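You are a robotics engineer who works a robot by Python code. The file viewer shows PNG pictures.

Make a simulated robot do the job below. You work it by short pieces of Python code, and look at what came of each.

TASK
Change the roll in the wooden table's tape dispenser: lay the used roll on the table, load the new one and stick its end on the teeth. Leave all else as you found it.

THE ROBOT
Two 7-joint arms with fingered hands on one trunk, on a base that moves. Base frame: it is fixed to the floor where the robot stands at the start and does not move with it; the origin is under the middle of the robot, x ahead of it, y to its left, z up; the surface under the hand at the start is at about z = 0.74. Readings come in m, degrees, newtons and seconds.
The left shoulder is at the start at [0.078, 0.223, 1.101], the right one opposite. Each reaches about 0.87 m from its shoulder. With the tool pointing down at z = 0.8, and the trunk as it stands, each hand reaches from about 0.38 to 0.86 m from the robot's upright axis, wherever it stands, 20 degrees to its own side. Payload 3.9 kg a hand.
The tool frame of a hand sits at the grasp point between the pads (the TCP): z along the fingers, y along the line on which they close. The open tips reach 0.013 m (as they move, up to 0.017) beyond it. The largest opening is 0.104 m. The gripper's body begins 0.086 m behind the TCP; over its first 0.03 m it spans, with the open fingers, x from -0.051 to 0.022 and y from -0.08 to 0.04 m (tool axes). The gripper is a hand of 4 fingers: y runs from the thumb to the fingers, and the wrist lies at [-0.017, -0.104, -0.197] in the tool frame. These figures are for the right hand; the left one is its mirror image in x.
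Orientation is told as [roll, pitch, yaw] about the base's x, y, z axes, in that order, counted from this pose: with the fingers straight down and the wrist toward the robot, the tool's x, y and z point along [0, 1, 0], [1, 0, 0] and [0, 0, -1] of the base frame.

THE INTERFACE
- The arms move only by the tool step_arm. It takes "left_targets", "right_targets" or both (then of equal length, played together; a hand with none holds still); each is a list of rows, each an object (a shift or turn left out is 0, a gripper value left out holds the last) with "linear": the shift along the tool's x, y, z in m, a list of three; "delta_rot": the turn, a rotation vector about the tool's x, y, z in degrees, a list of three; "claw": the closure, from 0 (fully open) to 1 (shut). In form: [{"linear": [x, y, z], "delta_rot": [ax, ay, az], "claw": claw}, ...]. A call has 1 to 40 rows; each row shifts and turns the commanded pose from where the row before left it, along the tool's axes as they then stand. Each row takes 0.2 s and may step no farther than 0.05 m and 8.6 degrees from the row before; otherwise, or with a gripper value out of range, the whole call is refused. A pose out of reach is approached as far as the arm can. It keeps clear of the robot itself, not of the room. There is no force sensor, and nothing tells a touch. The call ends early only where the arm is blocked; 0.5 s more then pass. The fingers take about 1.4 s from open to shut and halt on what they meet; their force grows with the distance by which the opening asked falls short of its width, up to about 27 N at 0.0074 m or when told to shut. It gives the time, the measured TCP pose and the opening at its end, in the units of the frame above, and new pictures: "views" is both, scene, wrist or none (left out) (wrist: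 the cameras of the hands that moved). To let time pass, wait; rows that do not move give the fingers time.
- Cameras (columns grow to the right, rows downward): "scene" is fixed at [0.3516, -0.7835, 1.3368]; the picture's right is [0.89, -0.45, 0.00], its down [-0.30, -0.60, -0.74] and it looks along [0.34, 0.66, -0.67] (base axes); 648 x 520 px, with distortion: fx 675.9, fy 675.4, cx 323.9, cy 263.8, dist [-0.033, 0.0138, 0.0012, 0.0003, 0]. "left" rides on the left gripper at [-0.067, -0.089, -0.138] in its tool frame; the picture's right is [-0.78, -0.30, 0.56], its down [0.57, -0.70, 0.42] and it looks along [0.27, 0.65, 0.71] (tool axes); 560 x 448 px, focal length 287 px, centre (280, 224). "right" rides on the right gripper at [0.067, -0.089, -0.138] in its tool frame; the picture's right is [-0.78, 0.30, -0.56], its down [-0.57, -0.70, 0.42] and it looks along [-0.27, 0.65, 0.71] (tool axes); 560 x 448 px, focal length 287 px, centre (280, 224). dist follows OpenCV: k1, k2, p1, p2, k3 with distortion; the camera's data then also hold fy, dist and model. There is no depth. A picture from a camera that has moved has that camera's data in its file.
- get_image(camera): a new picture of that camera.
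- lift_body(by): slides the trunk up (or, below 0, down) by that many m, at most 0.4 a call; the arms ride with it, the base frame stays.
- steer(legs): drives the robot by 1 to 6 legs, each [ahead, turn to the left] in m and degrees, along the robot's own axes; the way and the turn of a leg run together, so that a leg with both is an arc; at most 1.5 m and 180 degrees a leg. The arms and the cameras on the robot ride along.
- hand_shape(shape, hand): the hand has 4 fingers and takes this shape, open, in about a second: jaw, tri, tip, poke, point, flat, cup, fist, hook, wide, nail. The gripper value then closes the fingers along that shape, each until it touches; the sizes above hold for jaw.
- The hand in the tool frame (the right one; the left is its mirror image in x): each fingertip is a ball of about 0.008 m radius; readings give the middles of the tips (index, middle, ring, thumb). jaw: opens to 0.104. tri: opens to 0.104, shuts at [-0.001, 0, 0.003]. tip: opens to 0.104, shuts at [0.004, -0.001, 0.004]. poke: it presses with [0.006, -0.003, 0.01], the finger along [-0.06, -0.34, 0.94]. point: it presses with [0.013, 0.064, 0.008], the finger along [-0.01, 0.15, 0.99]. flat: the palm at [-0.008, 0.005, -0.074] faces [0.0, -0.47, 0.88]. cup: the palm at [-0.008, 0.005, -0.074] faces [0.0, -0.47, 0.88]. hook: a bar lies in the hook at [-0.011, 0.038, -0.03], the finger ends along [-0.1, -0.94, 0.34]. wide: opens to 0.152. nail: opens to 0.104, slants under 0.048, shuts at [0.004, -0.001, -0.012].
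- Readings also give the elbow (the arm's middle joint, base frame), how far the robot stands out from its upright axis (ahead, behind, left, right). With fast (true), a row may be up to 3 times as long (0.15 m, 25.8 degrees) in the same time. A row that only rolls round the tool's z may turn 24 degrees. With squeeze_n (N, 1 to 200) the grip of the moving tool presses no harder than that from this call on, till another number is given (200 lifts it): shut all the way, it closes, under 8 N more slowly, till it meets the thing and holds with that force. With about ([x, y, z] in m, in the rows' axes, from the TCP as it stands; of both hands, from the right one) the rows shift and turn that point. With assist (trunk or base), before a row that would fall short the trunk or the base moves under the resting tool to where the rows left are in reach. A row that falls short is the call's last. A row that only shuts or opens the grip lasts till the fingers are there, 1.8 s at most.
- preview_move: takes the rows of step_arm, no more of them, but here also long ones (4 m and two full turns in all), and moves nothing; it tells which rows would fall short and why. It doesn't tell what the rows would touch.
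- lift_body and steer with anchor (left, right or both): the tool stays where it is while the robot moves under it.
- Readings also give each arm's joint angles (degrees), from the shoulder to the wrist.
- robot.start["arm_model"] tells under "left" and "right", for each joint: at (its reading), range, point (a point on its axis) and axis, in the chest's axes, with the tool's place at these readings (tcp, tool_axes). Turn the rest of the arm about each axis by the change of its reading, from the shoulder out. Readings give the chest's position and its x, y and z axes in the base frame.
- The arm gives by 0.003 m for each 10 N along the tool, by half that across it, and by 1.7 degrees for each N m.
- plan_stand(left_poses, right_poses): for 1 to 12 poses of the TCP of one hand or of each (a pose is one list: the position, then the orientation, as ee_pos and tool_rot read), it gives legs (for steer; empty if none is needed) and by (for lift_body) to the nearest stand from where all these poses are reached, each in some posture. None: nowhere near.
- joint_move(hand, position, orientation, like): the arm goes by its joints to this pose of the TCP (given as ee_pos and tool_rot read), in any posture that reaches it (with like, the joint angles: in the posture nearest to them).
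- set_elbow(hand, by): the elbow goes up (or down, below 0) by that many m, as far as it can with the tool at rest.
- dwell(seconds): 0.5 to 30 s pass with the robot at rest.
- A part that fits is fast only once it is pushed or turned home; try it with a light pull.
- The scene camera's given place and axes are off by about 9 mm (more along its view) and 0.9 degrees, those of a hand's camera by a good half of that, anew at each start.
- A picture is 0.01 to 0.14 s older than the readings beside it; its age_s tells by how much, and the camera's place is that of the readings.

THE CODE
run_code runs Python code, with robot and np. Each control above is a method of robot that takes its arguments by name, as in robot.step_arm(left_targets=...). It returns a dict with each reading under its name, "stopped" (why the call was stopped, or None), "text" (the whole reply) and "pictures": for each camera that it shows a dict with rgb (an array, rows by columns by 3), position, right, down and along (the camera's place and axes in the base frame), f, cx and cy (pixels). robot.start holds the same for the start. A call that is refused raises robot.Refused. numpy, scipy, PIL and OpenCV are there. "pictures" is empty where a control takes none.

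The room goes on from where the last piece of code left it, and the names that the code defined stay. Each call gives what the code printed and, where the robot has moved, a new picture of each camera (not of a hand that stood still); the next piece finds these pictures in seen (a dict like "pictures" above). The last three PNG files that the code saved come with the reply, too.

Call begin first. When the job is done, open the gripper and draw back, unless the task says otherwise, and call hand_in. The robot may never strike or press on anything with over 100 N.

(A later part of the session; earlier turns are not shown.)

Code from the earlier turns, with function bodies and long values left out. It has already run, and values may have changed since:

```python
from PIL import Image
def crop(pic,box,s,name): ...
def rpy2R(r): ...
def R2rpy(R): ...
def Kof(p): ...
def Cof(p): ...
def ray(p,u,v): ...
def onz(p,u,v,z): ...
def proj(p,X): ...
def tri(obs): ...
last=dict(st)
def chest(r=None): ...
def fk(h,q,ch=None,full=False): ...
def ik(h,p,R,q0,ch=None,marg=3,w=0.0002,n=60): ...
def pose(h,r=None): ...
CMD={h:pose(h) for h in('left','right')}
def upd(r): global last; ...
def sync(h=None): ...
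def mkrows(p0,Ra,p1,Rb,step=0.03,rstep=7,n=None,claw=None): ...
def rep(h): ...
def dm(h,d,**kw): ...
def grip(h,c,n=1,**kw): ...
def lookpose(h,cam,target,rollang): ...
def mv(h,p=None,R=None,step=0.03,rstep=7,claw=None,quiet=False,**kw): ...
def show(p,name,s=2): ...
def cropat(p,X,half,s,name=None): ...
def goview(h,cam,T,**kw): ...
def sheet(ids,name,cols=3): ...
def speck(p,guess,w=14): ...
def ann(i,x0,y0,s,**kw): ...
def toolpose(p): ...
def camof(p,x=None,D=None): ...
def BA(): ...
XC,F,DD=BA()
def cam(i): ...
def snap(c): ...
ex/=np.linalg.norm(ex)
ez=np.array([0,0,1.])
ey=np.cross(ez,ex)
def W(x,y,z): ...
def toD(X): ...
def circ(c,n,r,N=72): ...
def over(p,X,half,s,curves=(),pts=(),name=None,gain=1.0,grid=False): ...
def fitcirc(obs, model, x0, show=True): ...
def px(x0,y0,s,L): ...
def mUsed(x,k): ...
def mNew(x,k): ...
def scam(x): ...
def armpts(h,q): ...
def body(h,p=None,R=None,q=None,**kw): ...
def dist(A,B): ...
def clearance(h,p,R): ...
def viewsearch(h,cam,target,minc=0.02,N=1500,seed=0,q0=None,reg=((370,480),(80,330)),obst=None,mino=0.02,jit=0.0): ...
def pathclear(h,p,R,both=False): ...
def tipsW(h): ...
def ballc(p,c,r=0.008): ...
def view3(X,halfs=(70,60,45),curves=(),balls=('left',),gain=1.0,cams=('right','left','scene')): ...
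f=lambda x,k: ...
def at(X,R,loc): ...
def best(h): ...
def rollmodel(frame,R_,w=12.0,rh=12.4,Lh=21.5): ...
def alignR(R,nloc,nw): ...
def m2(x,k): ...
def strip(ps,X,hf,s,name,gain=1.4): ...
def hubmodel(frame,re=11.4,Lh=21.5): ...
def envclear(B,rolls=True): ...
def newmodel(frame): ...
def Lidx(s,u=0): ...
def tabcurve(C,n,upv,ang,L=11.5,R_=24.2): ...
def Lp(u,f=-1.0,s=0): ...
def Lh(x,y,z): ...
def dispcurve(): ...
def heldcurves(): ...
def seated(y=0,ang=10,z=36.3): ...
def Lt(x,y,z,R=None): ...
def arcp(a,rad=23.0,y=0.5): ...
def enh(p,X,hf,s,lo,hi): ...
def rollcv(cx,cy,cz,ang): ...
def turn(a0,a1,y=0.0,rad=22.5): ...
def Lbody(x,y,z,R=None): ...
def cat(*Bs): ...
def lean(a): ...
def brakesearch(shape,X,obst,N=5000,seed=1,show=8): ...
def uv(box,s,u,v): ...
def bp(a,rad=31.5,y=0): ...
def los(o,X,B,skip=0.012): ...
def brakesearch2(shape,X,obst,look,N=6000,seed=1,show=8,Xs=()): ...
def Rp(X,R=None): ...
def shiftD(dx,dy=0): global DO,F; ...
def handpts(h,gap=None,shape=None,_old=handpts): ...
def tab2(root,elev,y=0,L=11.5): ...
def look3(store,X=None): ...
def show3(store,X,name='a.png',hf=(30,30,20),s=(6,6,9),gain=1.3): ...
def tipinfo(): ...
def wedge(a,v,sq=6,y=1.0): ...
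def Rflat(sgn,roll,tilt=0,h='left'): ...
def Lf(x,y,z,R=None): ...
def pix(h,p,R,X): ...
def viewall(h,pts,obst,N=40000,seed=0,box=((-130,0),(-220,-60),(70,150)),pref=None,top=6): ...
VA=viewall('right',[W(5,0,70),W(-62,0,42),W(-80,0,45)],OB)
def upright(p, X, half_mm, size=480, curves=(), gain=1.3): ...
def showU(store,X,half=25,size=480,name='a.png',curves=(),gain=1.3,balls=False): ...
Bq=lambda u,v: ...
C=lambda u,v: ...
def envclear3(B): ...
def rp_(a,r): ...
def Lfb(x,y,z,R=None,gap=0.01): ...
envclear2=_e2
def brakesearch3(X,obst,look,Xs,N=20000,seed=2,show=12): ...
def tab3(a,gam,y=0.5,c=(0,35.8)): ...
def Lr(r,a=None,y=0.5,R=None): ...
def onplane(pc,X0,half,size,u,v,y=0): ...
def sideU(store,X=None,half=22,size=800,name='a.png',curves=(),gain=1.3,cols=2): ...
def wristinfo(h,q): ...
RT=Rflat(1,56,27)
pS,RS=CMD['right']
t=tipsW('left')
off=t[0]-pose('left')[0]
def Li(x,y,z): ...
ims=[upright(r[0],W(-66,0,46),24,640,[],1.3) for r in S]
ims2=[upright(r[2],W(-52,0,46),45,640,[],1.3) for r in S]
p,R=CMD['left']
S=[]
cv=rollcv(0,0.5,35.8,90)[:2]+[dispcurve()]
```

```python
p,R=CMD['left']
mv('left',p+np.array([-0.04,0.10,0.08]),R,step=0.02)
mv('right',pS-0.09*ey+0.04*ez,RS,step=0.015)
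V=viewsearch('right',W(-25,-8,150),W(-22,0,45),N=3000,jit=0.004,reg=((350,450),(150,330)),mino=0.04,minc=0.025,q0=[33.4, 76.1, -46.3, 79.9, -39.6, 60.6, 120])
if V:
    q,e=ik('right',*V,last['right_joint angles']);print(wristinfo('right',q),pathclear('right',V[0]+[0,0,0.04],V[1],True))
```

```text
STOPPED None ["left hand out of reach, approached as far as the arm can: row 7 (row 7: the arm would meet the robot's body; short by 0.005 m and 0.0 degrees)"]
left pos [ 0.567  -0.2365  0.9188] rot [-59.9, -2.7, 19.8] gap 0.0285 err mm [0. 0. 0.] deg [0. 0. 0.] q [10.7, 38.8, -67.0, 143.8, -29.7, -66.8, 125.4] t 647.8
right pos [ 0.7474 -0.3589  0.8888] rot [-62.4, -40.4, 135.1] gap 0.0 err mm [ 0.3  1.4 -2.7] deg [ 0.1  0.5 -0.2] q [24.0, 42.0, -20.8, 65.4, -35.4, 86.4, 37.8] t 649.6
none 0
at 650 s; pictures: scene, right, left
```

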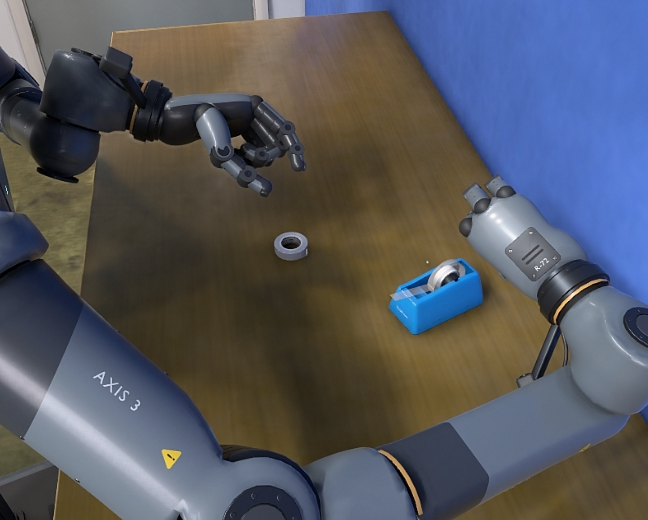

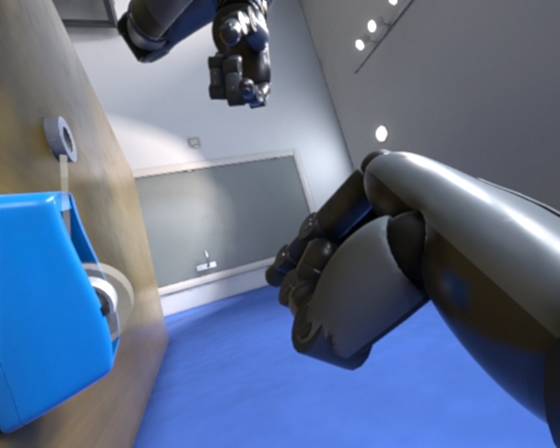

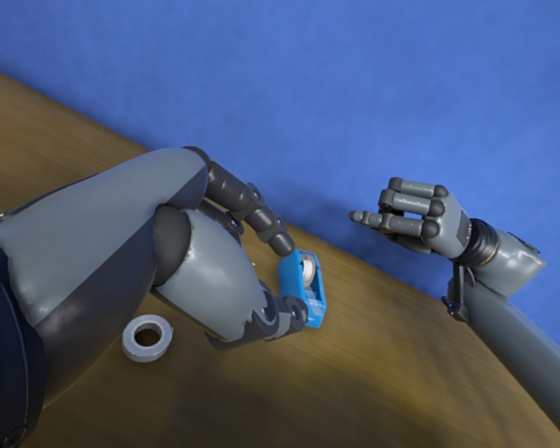

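```python
for c in (W(-30,0,205),W(-60,0,190),W(-90,0,170)):
    for h in ('left','right'):
        print(h,toD(c));V=viewsearch(h,c,W(-15,0,42),N=1500,jit=0.004,reg=((350,500),(100,400)),mino=0.04,minc=0.025)
        if V:
            q,e=ik(h,*V,last[h+'_joint angles']);print('  ',wristinfo(h,q),pathclear(h,V[0]+[0,0,0.04],V[1],True));globals()['V_'+h+str(int(-toD(c)[0]+.5))]=V
```

```text
left [-30.   0. 205.]
none 0
right [-30.   0. 205.]
view [ 0.7032 -0.2322  0.8077] [ -4.   5. 136.] [ 57.  38. -53.  70. -82.  90.  79.] [ 69. 385.] clear 0.054 cam [ 0.705  -0.3409  0.9482]
   (array([ 0.767, -0.29 ,  1.014]), 273, array([-0.5 ,  0.68,  0.53])) (np.float64(0.0407), np.float64(0.057))
left [-60.  -0. 190.]
none 0
right [-60.  -0. 190.]
view [ 0.7378 -0.2335  0.8009] [-18.  14. 122.] [ 56.  46. -58.  81. -86.  69.  87.] [ 64. 345.] clear 0.046 cam [ 0.6797 -0.3412  0.9297]
   (array([ 0.73 , -0.304,  1.013]), 271, array([-0.6 ,  0.7 ,  0.38])) (np.float64(0.0407), np.float64(0.0735))
left [-90.  -0. 170.]
view [ 0.759  -0.2588  0.802 ] [ -4. -18.  11.] [ 49.  17. -71.  94.  -4. -89.  93.] [447. 306.] clear 0.035 cam [ 0.6449 -0.3408  0.9107]
   (array([ 0.598, -0.261,  0.957]), 216, array([-0.56, -0.13, -0.81])) (np.float64(0.0474), np.float64(0.0567))
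right [-90.  -0. 170.]
view [ 0.7241 -0.2324  0.7977] [-24.  13. 119.] [ 52.  51. -56.  90. -88.  61.  89.] [ 76. 392.] clear 0.041 cam [ 0.6514 -0.3456  0.9136]
   (array([ 0.695, -0.316,  1.003]), 262, array([-0.64,  0.68,  0.36])) (np.float64(0.0407), np.float64(0.0567))
at 650 s; pictures: none, as the robot has not moved
```

```python
a=np.array([0.73,-0.47,0.92]);print(pathclear('right',a,VA[0][1],True));mv('right',a,VA[0][1],step=0.02,rstep=5)
V=V_left90
for a,B in ((np.array([0.66,-0.25,0.92]),CMD['left'][1]),(V[0]+[-0.02,0,0.07],V[1]),(V[0]+[0,0,0.005],V[1])):
    c=pathclear('left',a,B,True);print(c)
    if min(c)<0.025: print('tight');break
    if not mv('left',a,B,step=0.015,rstep=5): break
S=[];look3(S)
Image.fromarray(np.hstack([upright(S[0][1],W(-25,0,42),55,900,[],1.2),upright(S[0][2],W(-25,0,42),65,900,[],1.2)])).save('a.png')
```

```text
(np.float64(0.0407), np.float64(0.169))
right pos [ 0.7301 -0.4689  0.9172] rot [-45.6, -45.2, 93.4] gap 0.0 err mm [ 0.1  1.1 -2.8] deg [-0.1  0.3  0. ] q [-1.9, 51.6, -1.0, 90.1, -34.6, 58.6, 55.6] t 651.5
(np.float64(0.1224), np.float64(0.2002))
left pos [ 0.6606 -0.2505  0.9183] rot [-60.0, -2.6, 19.8] gap 0.0285 err mm [ 0.6 -0.5 -1.7] deg [-0.1  0.1 -0. ] q [20.6, 34.2, -57.7, 131.6, -15.2, -61.8, 123.1] t 653.3
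(np.float64(0.0694), np.float64(0.1208))
left pos [ 0.7388 -0.2583  0.8711] rot [-3.4, -18.0, 11.3] gap 0.0285 err mm [-0.2  0.5 -0.9] deg [ 0.3 -0.4  0.2] q [55.2, 19.6, -69.7, 104.4, 2.8, -99.3, 93.0] t 656.1
(np.float64(0.0362), np.float64(0.1108))
left pos [ 0.7594 -0.2578  0.8062] rot [-3.5, -18.0, 11.3] gap 0.0285 err mm [ 0.4  1.  -0.8] deg [ 0.2 -0.4  0.2] q [52.4, 18.9, -74.1, 95.5, -0.6, -90.1, 96.9] t 657.5
at 658 s; pictures: scene, right, left, a.png
```

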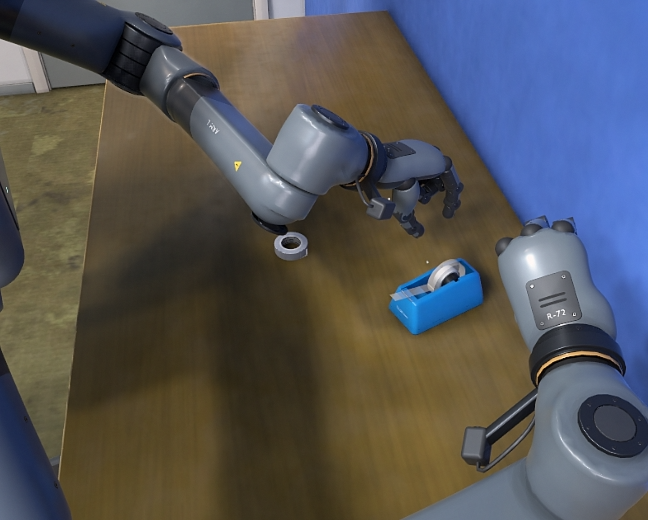

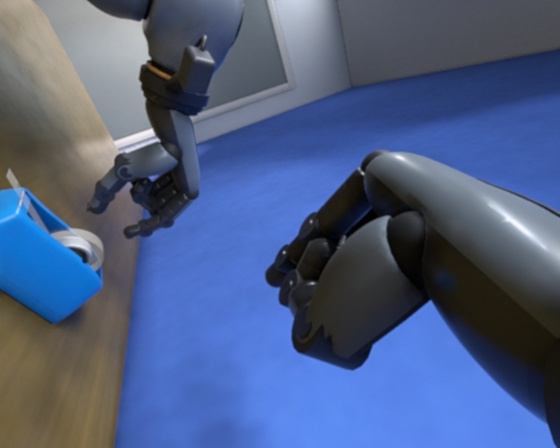

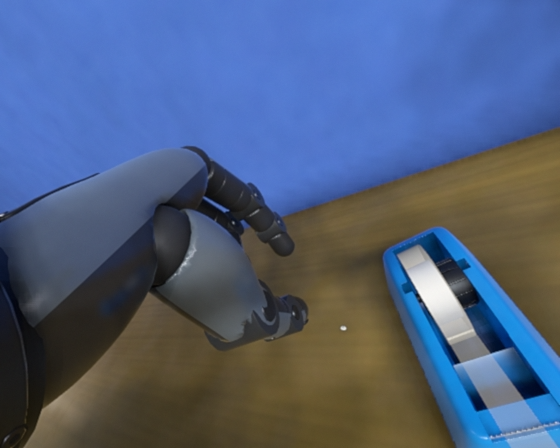

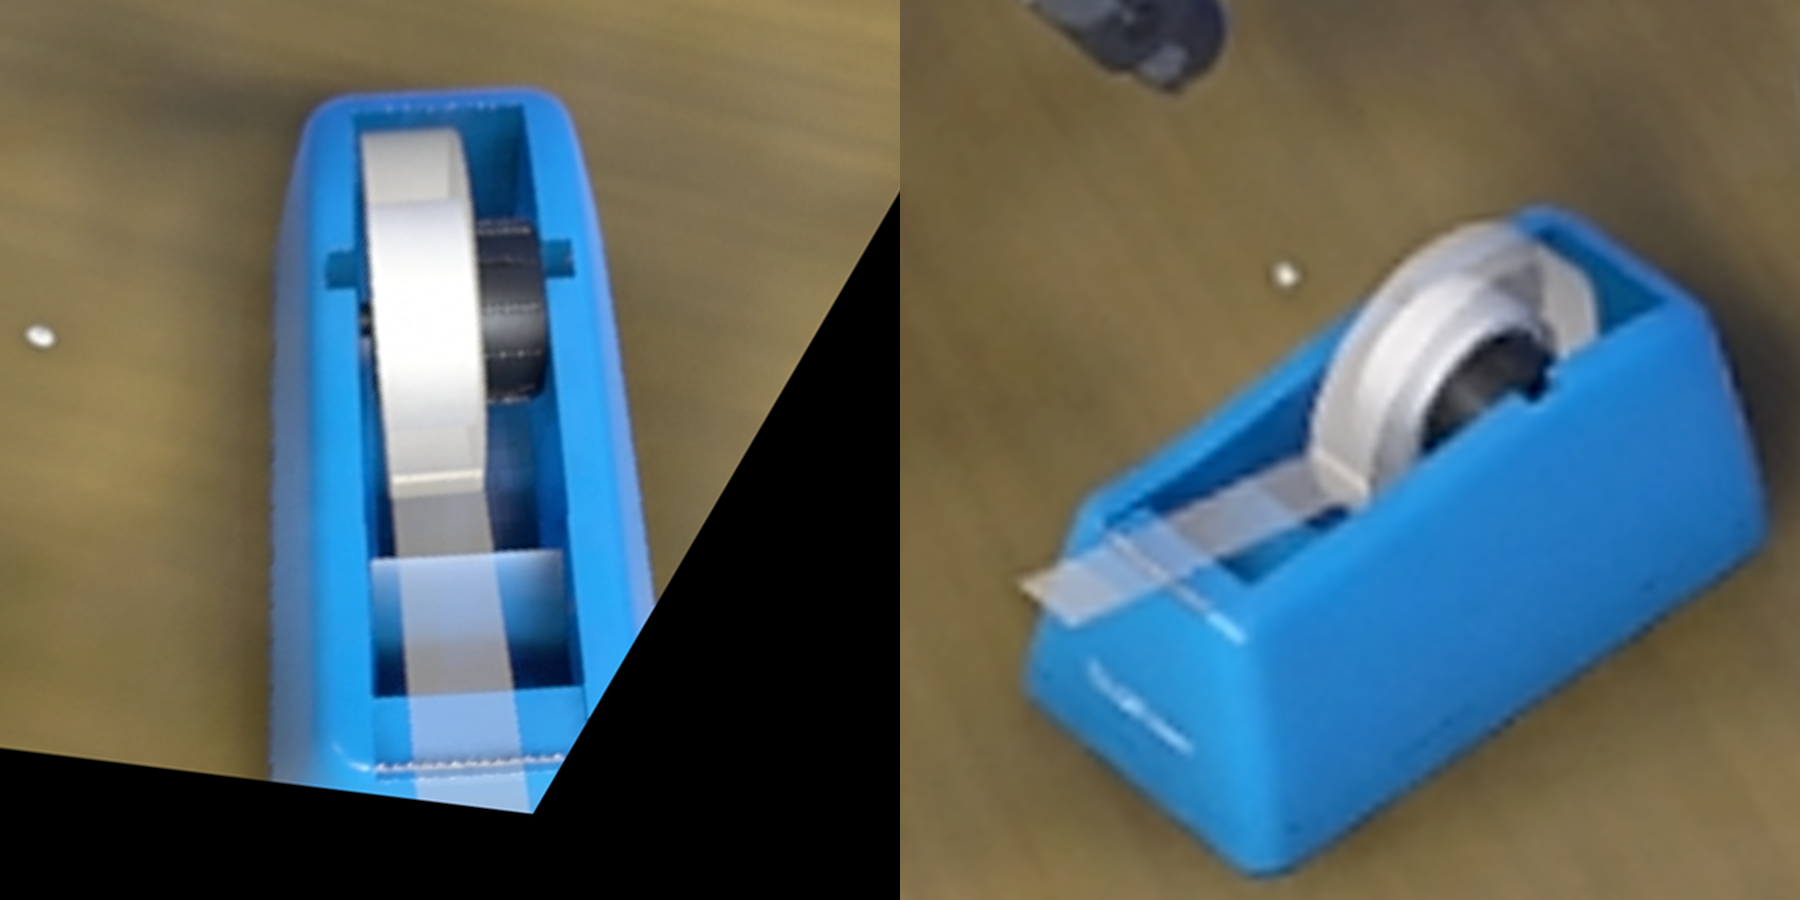

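```python
pl=S[0][1]
def unU(p,X,half,size,u,v,z):
    o=np.array(p['position']);d=X-o;L=np.linalg.norm(d);d=d/L
    up=np.array([0,0,1.]) if abs(d[2])<0.93 else ey
    r=np.cross(d,up);r/=np.linalg.norm(r);dn=np.cross(d,r)
    P_=X+(u/(size-1)*2-1)*half/1e3*r+(v/(size-1)*2-1)*half/1e3*dn
    zz=W(0,0,z)[2];return toD(o+(P_-o)*(zz-o[2])/(P_[2]-o[2]))
X=W(-25,0,42)
for nm,u,v,z in (('wBL',353,113,45.8),('wBR',524,105,45.8),('wFL',373,698,43),('wFR',581,685,43),('sLb',326,252,48.2),('sLf',326,288,48.2),('sRb',571,240,48.2),('sRf',574,276,48.2),('rollL',368,230,60),('rollR',474,225,60),('rootL',391,495,37),('rootR',484,490,37),('tapeL',414,768,43.5),('tapeR',522,762,43.5),('hubR',543,300,47)):
    print(nm,unU(pl,X,55,900,u,v,z),toD(F[nm]) if nm in F else '')
```

```text
wBL [27.   9.9 45.8] [28.7 11.8 45.6]
wBR [ 26.8 -14.   45.8] [ 28.7 -11.8  46. ]
wFL [-55.8  10.5  43. ] [-53.9  11.4  43. ]
wFR [-55.9 -12.4  43. ] [-53.8 -11.4  42.8]
sLb [ 1.3 14.  48.2] [ 2.8 15.6 48.2]
sLf [-4.3 14.1 48.2] [-2.9 15.6 48. ]
sRb [  1.1 -17.4  48.2] [  3.1 -15.7  48.1]
sRf [ -4.6 -17.1  48.2] [ -2.9 -15.5  48.3]
rollL [-4.9  8.2 60. ] 
rollR [-5.  -4.2 60. ] 
rootL [-28.2   7.5  37. ] 
rootR [-28.3  -4.1  37. ] 
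tapeL [-63.9   6.4  43.5] 
tapeR [-64.1  -5.1  43.5] 
hubR [ -7.2 -13.   47. ]
at 658 s; pictures: none, as the robot has not moved
```

```python
shiftD(-1.5,-1.4)
p,R=CMD['left'];mv('left',p+[0,0,0.03],R,step=0.015,quiet=True)
grip('left',0.0,2,squeeze_n=5)
upd(robot.hand_shape(shape='poke',hand='left'));print(last['left_fingertips'])
TP=np.array(last['left_fingertips'][0]);RN=rpy2R([-18,-12,11])
def Lp(x,y,z): return at(W(x,y,z),RN,TP)
for X in ((0,24,85),(0,20,58.5),(0,13,58.5)):
    p=Lp(*X);q,e=ik('left',p,RN,last['left_joint angles']);B=body('left',p,RN,q)
    print(X,round(e,4),wristinfo('left',q)[1],round(envclear2(B),4),round(dist(B,body('right')),3),pix('left',p,RN,W(0,0,58)),pix('left',p,RN,W(-62,0,44)))
```

```text
left gap 0.095 tips [[-0.0116, 0.0538, 0.0034], [0.011, -0.0037, -0.0457], [0.0306, -0.0066, -0.0543], [-0.0001, -0.0598, 0.0004]] None
[[-0.0061, -0.006, 0.0012], [0.0114, -0.003, -0.0398], [0.0293, -0.0058, -0.0489], [-0.0191, 0.0028, -0.034]]
(0, 24, 85) 0.0 241 0.0279 0.109 [338. 298.] [381. 414.]
(0, 20, 58.5) 0.0 214 0.0014 0.106 [322. 274.] [364. 397.]
(0, 13, 58.5) 0.0 214 0.0014 0.1 [310. 278.] [349. 402.]
at 662 s; pictures: scene, left
```

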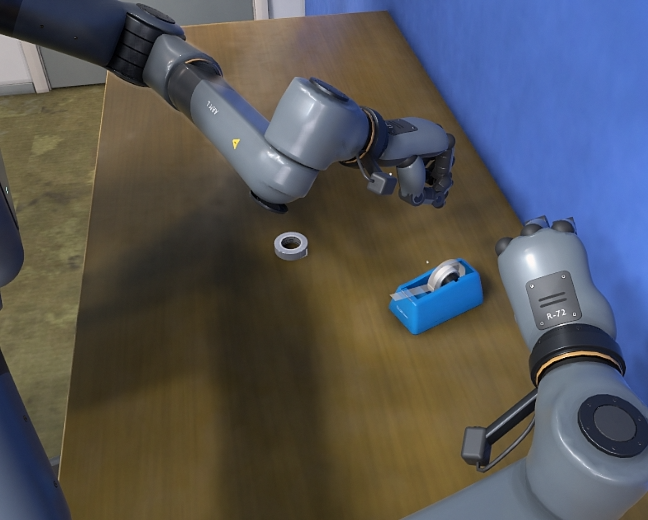

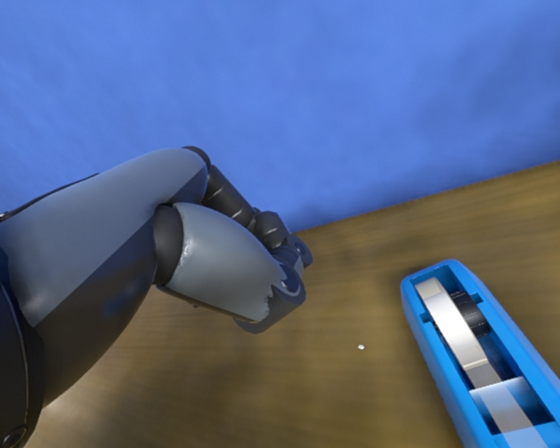

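```python
upd(robot.dwell(seconds=1.0));print(last['left_fingertips']);TP=np.array(last['left_fingertips'][0])
print(pathclear('left',Lp(0,26,90),RN,True))
mv('left',Lp(0,26,90),RN,step=0.012,rstep=4)
print(last['left_fingertips']);TP=np.array(last['left_fingertips'][0])
mv('left',Lp(0,22,60),RN,step=0.004);print([toD(t) for t in tipsW('left')])
S=[];look3(S);showU(S,W(-10,4,52),38,640,'a.png')
```

```text
[[-0.0059, -0.0123, -0.0019], [0.012, -0.0042, -0.0455], [0.0302, -0.0063, -0.0545], [-0.0182, -0.0003, -0.0337]]
(np.float64(0.0189), np.float64(0.1074))
left pos [ 0.7478 -0.3047  0.8284] rot [-17.8, -12.2, 11.4] gap 0.0 err mm [ 1.9  0.1 -0.6] deg [ 0.2 -0.2  0.4] q [49.5, 17.9, -68.9, 99.0, 1.5, -82.1, 100.5] t 664.0
[[-0.0059, -0.0123, -0.0019], [0.012, -0.0042, -0.0455], [0.0302, -0.0063, -0.0545], [-0.0182, -0.0003, -0.0337]]
left pos [ 0.7471 -0.3064  0.7987] rot [-17.8, -12.2, 11.4] gap 0.0 err mm [ 0.9  2.4 -0.3] deg [ 0.2 -0.2  0.4] q [48.4, 17.3, -71.6, 95.7, -0.5, -78.9, 103.0] t 666.1
[array([ 1.1, 24.2, 59.6]), array([-2. , 54.4, 96.6]), array([-7. , 74.1, 99.1]), array([ 5.8, 22.7, 95.4])]
at 666 s; pictures: scene, left, a.png
```

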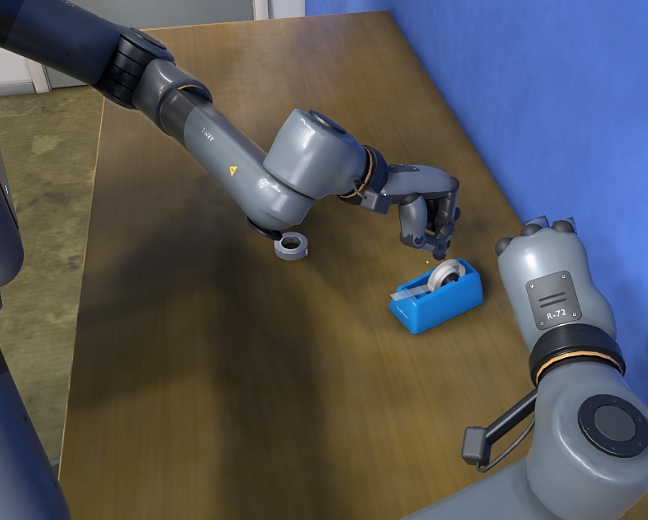

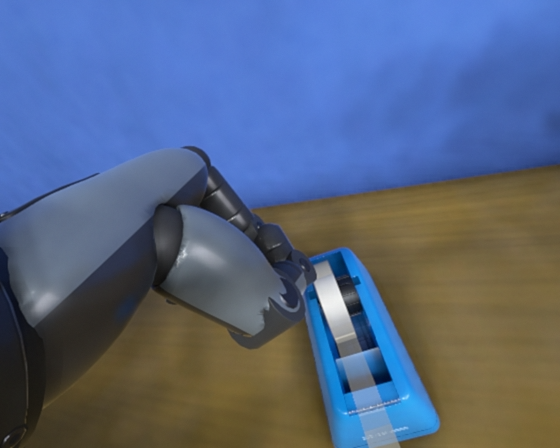

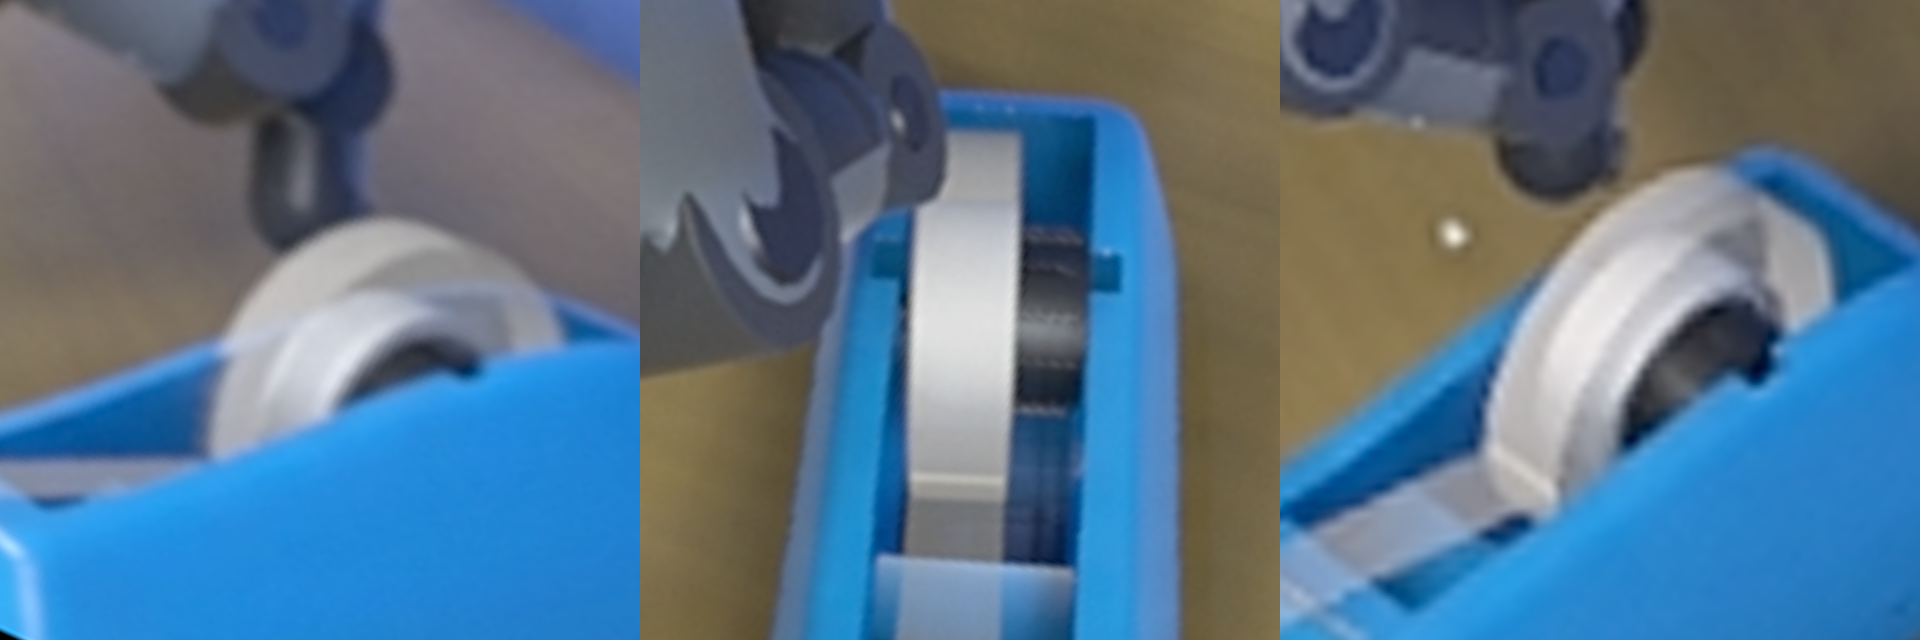

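```python
S=[]
for y in (16,14,12.7):
    mv('left',Lp(-1,y,58),RN,step=0.001,quiet=True);print(toD(tipsW('left')[0]));look3(S)
ims=[upright(r[1],W(-25,0,48),50,640,[],1.2) for r in S];ims2=[upright(r[2],W(-30,0,46),55,640,[],1.2) for r in S]
Image.fromarray(np.vstack([np.hstack(ims),np.hstack(ims2)])).save('a.png')
```

```text
[ 0.5 17.4 57.2]
[ 2.8 15.7 56. ]
[ 6.  13.9 57.1]
at 670 s; pictures: scene, left, a.png
```

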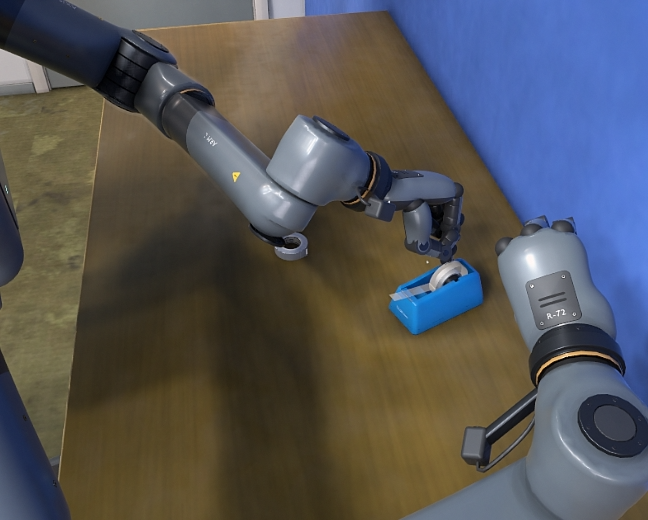

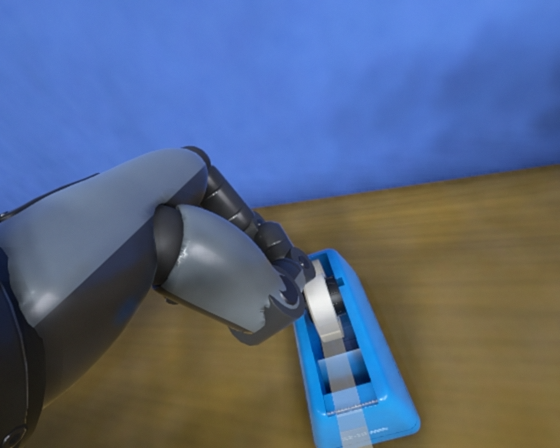

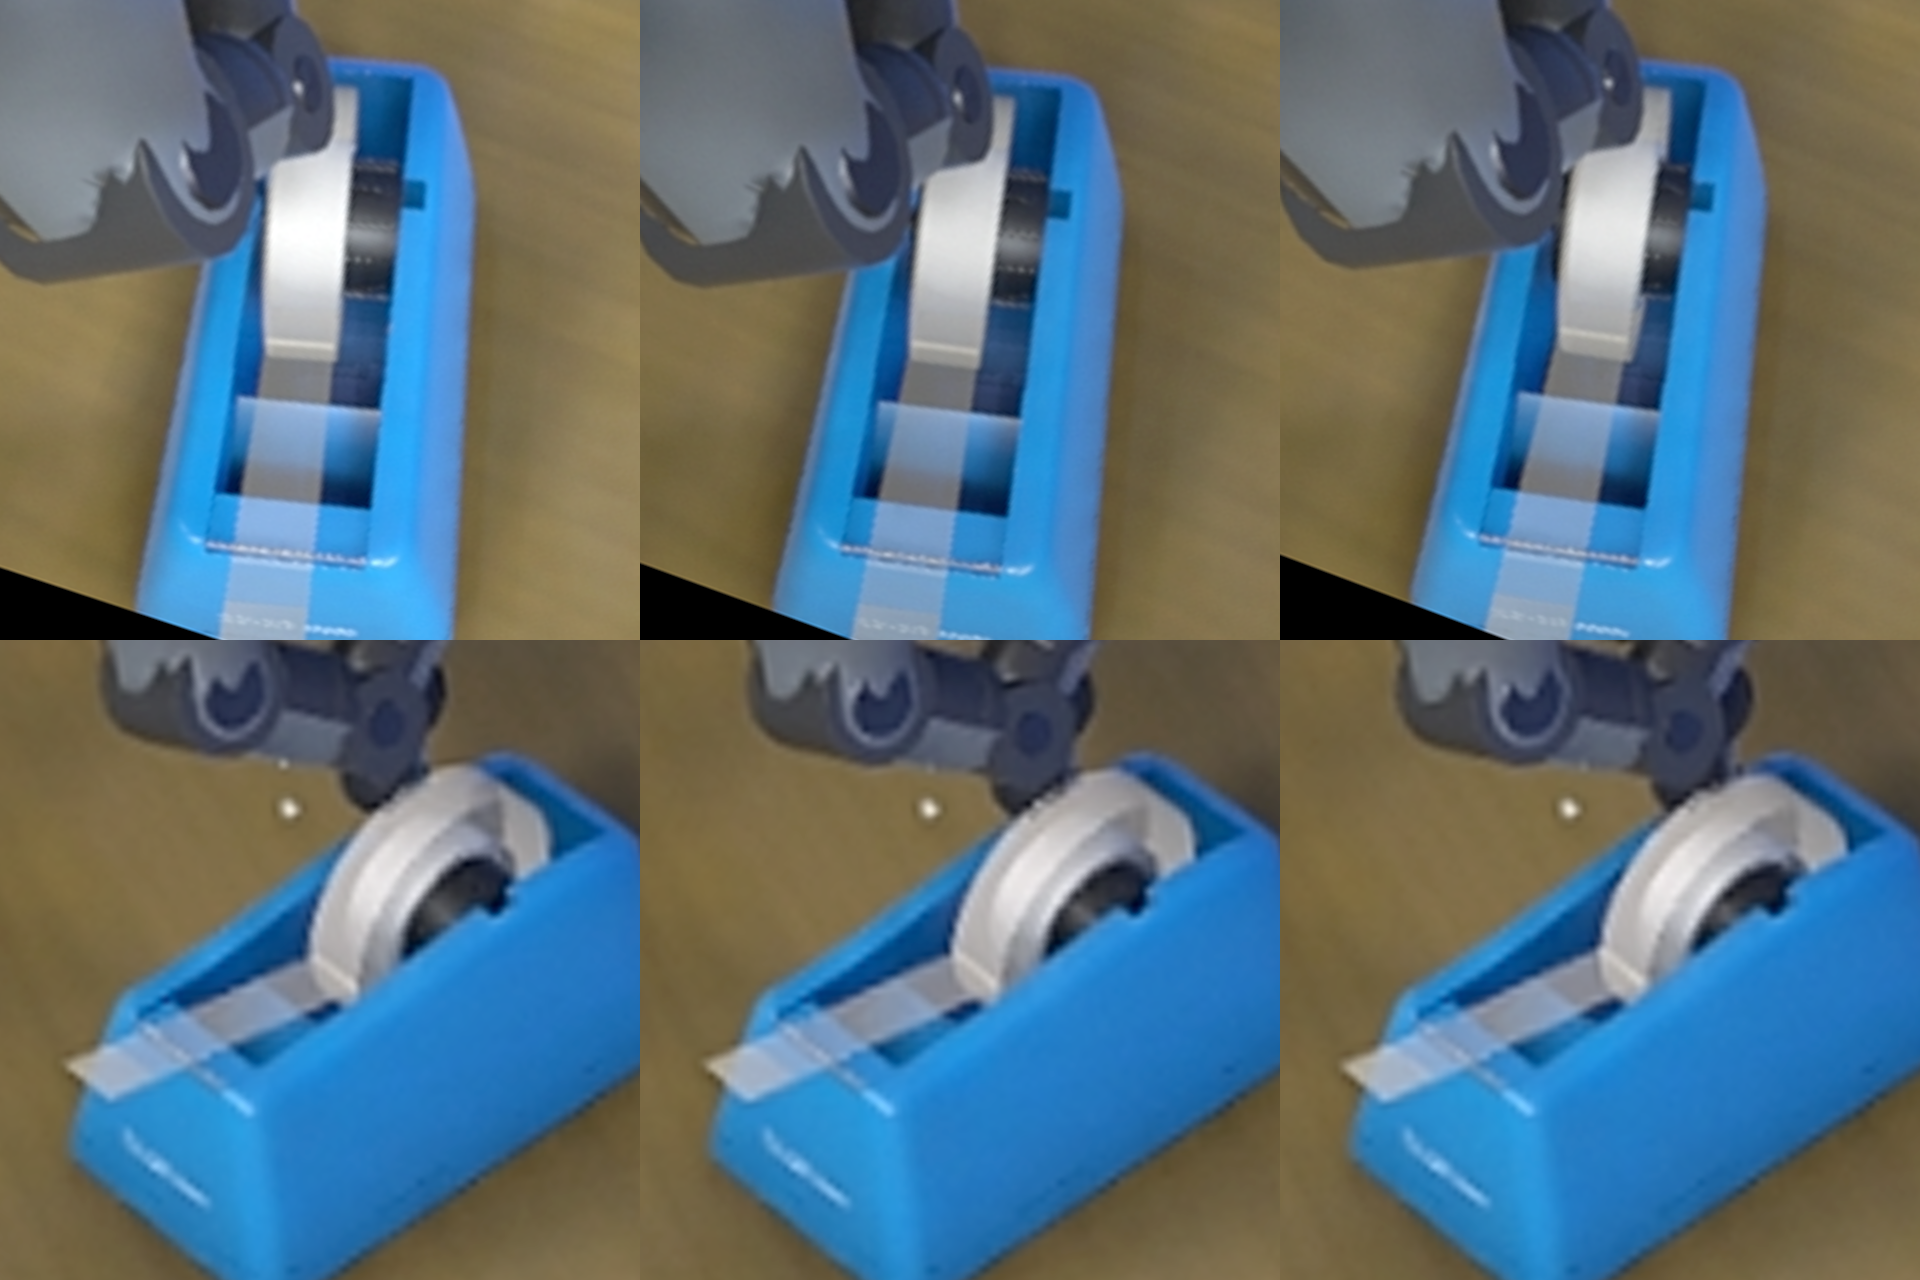

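```python
mv('left',Lp(-1,24,60),RN,step=0.003,quiet=True)
mv('left',Lp(-15,45,85),RN,step=0.01)
upd(robot.dwell(seconds=2.0))
S=[];look3(S);pl=S[0][1]
Image.fromarray(np.hstack([upright(pl,W(-30,0,42),58,900,[],1.2),upright(S[0][2],W(-25,0,42),65,900,[],1.2)])).save('a.png')
Image.fromarray(upright(S[0][0],W(-25,0,42),60,900,rollcv(0,1,35.8,90)[:2]+[dispcurve()],1.2)).save('b.png')
```

```text
left pos [ 0.7294 -0.2861  0.8228] rot [-17.8, -12.2, 11.4] gap 0.0 err mm [ 0.1  1.1 -1.2] deg [ 0.2 -0.2  0.4] q [47.1, 21.5, -70.1, 104.5, 0.1, -83.4, 101.5] t 672.7
at 675 s; pictures: scene, left, a.png, b.png
```

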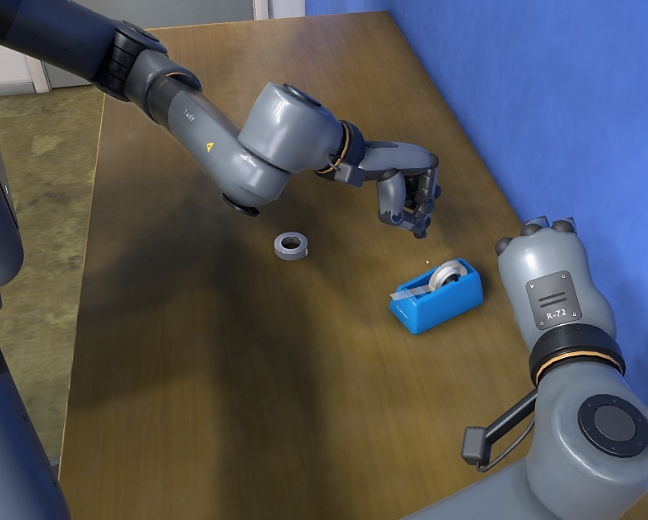

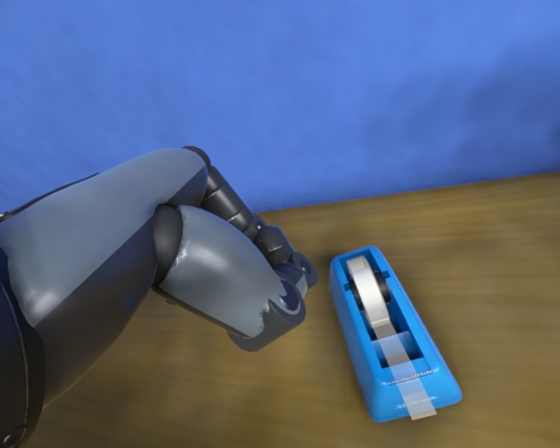

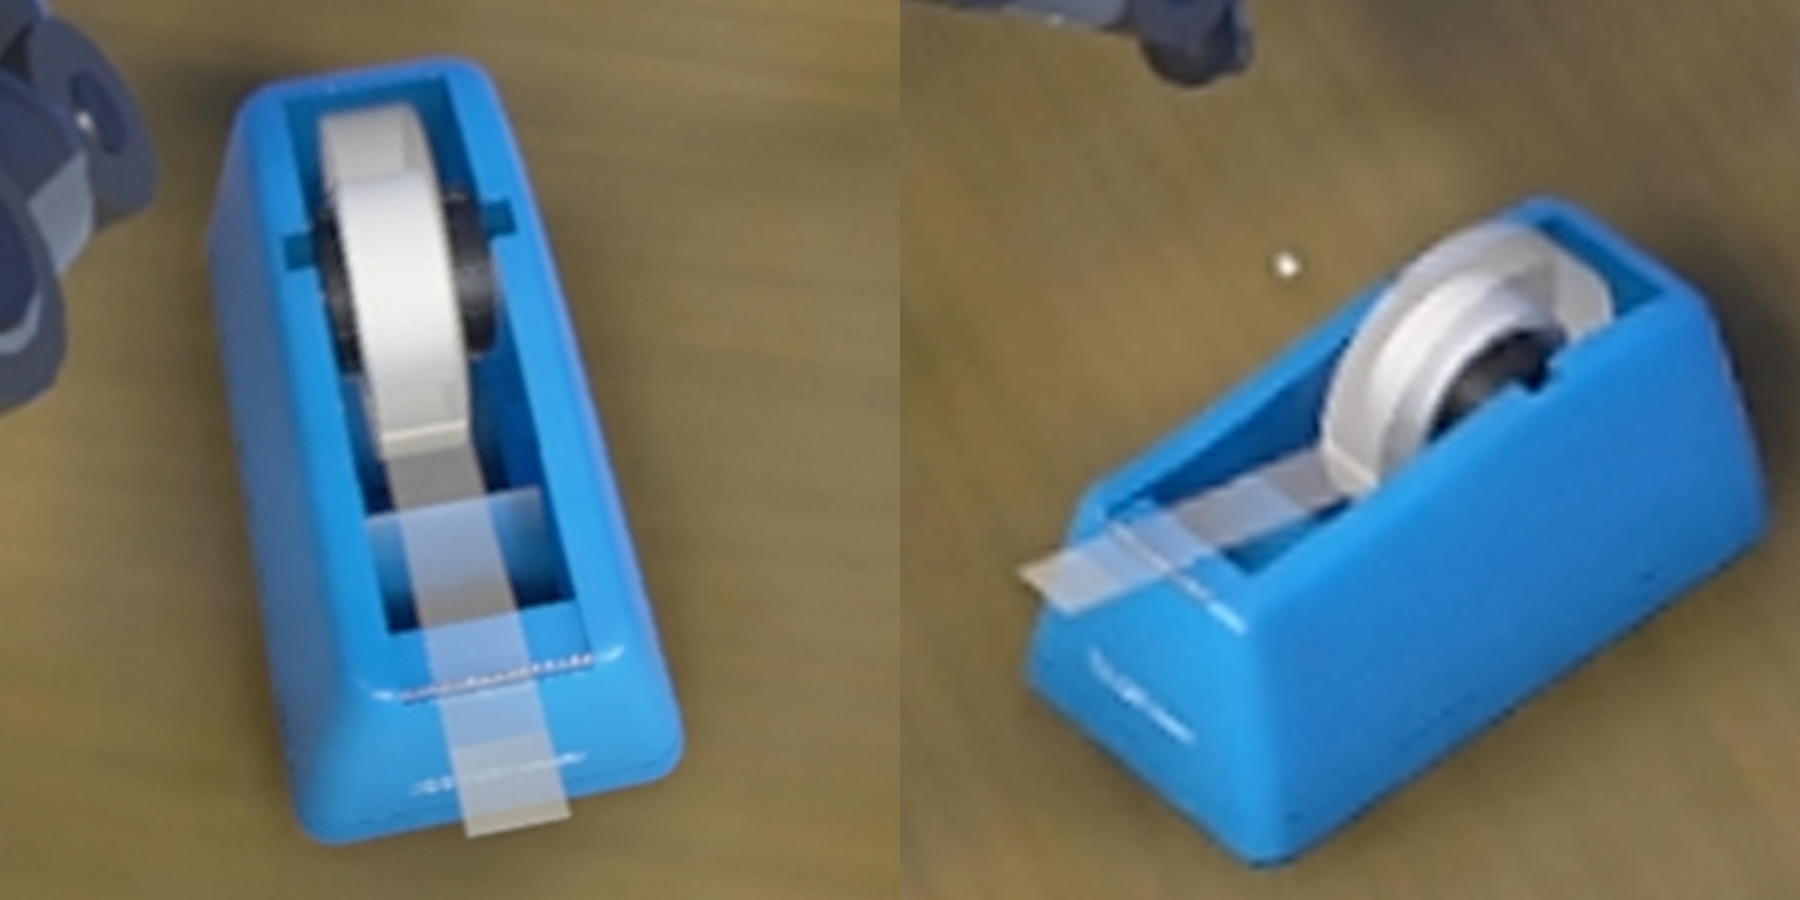

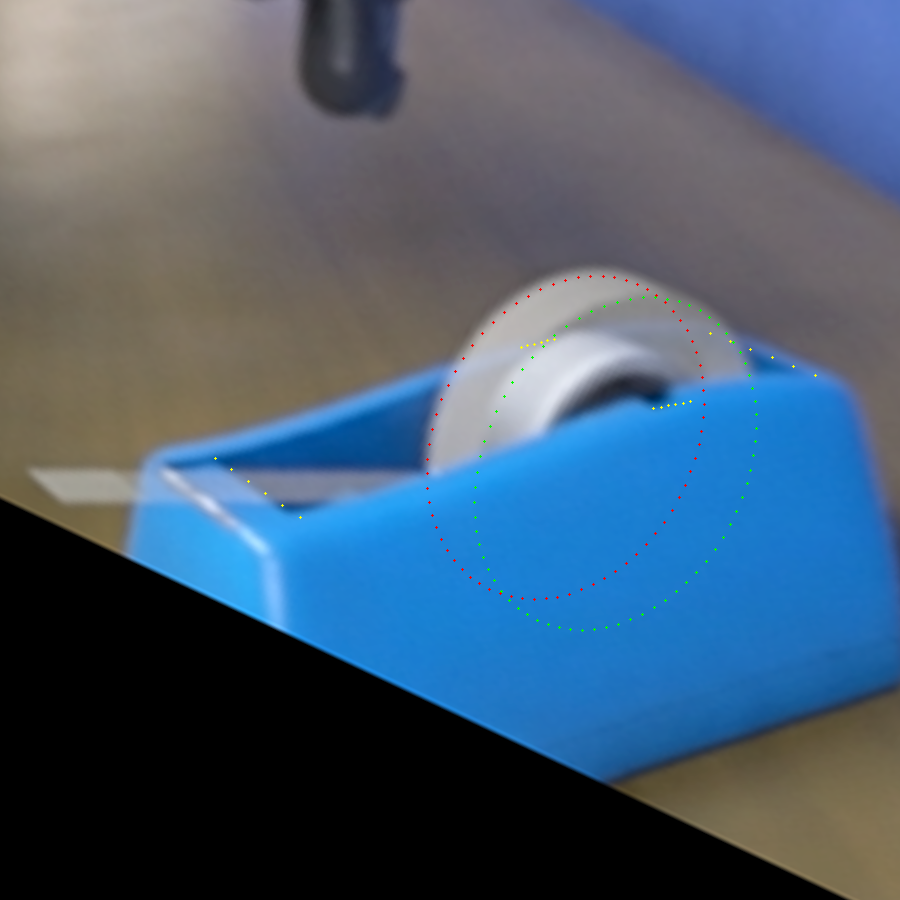

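```python
pv,Rv=VA[0][0]-0.025*ex+0.015*ey,VA[0][1]
Bl=body('left',Lp(14,0,64),RN,ik('left',Lp(14,0,64),RN,last['left_joint angles'])[0])
q,e=ik('right',pv,Rv,last['right_joint angles'])
print(pathclear('right',pv,Rv,True),dist(Bl,body('right',pv,Rv,q)),wristinfo('right',q),[pix('right',pv,Rv,W(*X)) for X in((-62,0,45),(0,0,60),(-85,0,45))])
mv('right',pv,Rv,step=0.012)
print(last['left_fingertips']);TP=np.array(last['left_fingertips'][0])
mv('left',Lp(-3,0,85),RN,step=0.008,quiet=True)
mv('left',Lp(-3,0,72),RN,step=0.003);print(toD(tipsW('left')[0]),last['left_fingertips'][0])
S=[];look3(S);showU(S,W(-35,0,50),55,640,'a.png')
```

```text
(np.float64(0.0331), np.float64(0.0808)) 0.03745120535600714 (array([ 0.652, -0.578,  0.871]), 130, array([ 0.19, -0.16,  0.97])) [array([ 96., 142.]), array([179., 222.]), array([63., 90.])]
right pos [ 0.7694 -0.3908  0.8389] rot [-45.8, -45.3, 93.5] gap 0.0 err mm [-0.8 -0.3 -1.4] deg [ 0.   0.2 -0. ] q [6.1, 40.8, -13.1, 82.0, -39.1, 53.3, 47.1] t 677.2
[[-0.0064, -0.011, -0.0023], [0.012, -0.0042, -0.0455], [0.0302, -0.0063, -0.0545], [-0.0167, -0.0017, -0.0354]]
left pos [ 0.7451 -0.3302  0.8103] rot [-17.8, -12.2, 11.3] gap 0.0 err mm [1.2 0.6 0.1] deg [ 0.2 -0.2  0.3] q [50.7, 13.7, -71.6, 93.2, 0.5, -80.6, 103.2] t 680.4
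[-1.7  0.5 72. ] [-0.0064, -0.011, -0.0023]
at 680 s; pictures: scene, right, left, a.png
```

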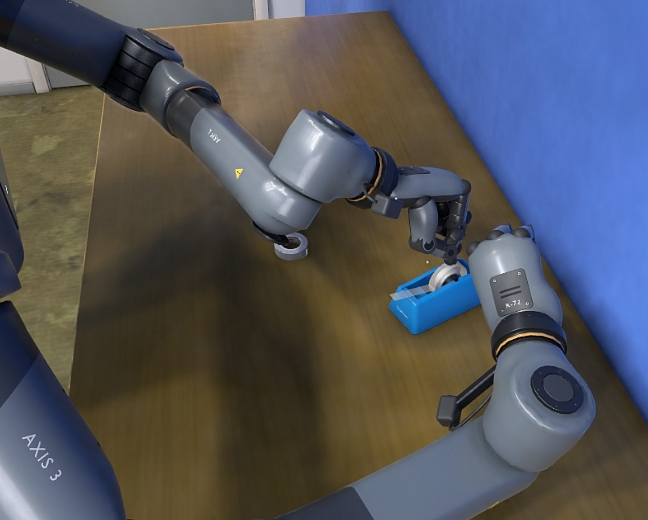

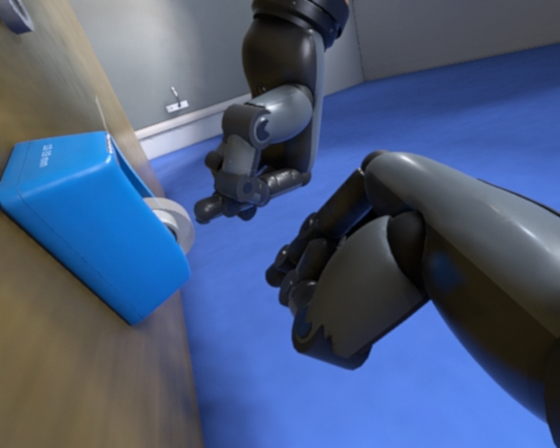

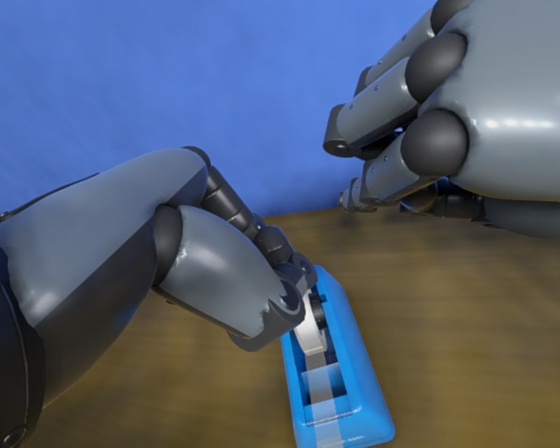

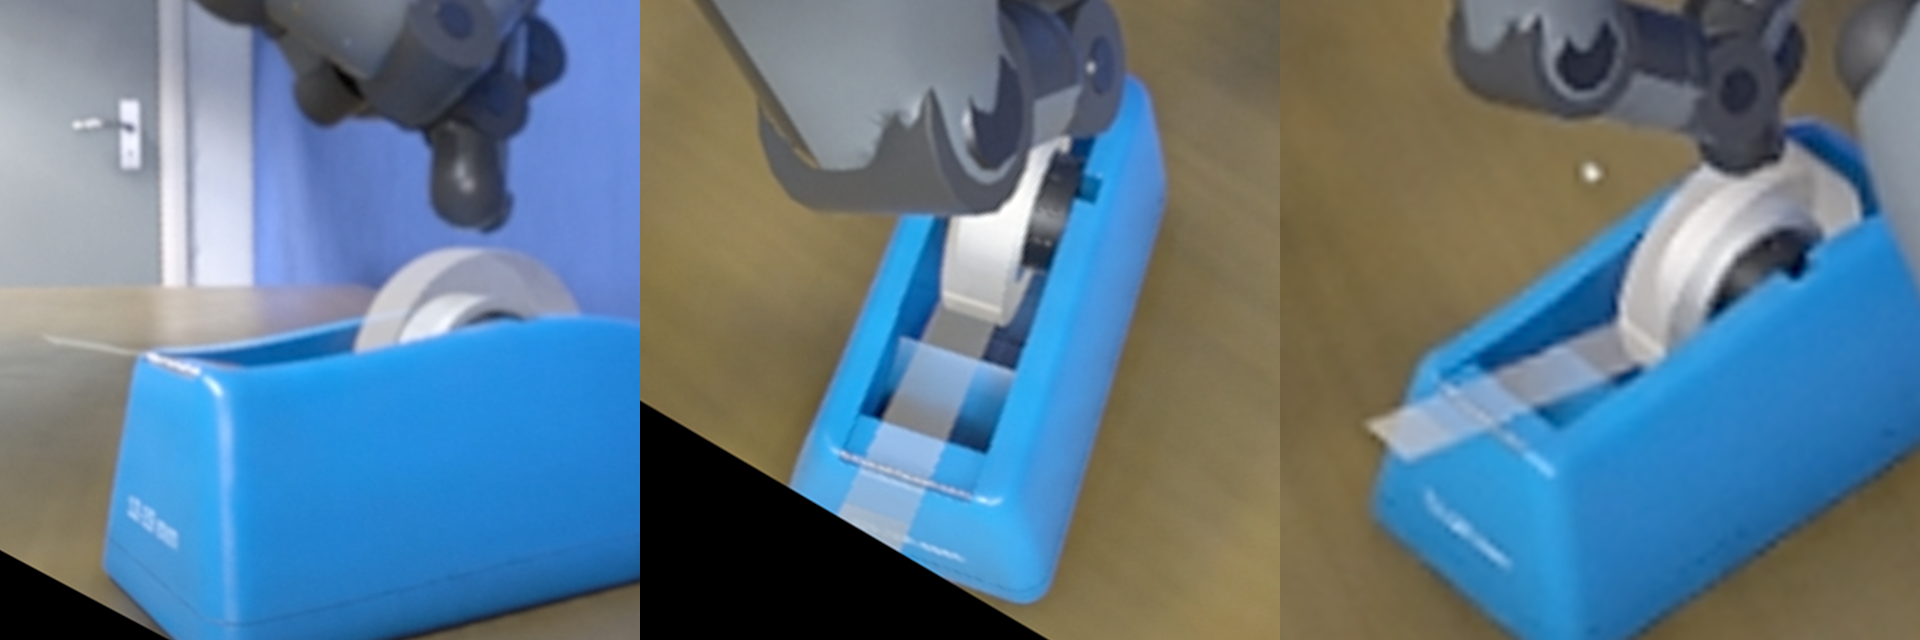

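```python
def La(a,rad=31.4):
    a_=np.radians(a);return Lp(-1.2-rad*np.sin(a_),0,35.8+rad*np.cos(a_))
S=[]
mv('left',La(3),RN,step=0.001);look3(S)
for seg in ((1,-1,-3,-5),(-7,-9,-11,-13)):
    for a in seg: mv('left',La(a),RN,step=0.002,quiet=True)
    rep('left');print(toD(tipsW('left')[0]));look3(S)
ims=[upright(r[0],W(-40,0,50),52,640,[],1.2) for r in S];ims2=[upright(r[2],W(-36,0,46),55,640,[],1.2) for r in S]
Image.fromarray(np.vstack([np.hstack(ims),np.hstack(ims2)])).save('a.png')
```

```text
left pos [ 0.7452 -0.3295  0.8059] rot [-17.9, -12.2, 11.3] gap 0.0 err mm [1.1 1.3 0.5] deg [ 0.1 -0.2  0.3] q [50.4, 13.6, -71.9, 92.8, 0.1, -80.2, 103.4] t 681.9
left pos [ 0.7486 -0.328   0.8048] rot [-17.8, -12.2, 11.2] gap 0.0 err mm [ 0.1  2.4 -0.5] deg [ 0.2 -0.2  0.2] q [50.5, 13.6, -71.7, 92.1, 0.3, -79.5, 103.2] t 684.6
[13.8  1.2 64.4]
left pos [ 0.7546 -0.3277  0.804 ] rot [-17.8, -12.2, 11.2] gap 0.0 err mm [ 1.8  2.4 -0.6] deg [ 0.2 -0.2  0.2] q [50.7, 13.5, -71.5, 91.3, 0.5, -78.8, 102.9] t 686.8
[19.8  1.  63.6]
at 687 s; pictures: scene, left, a.png
```

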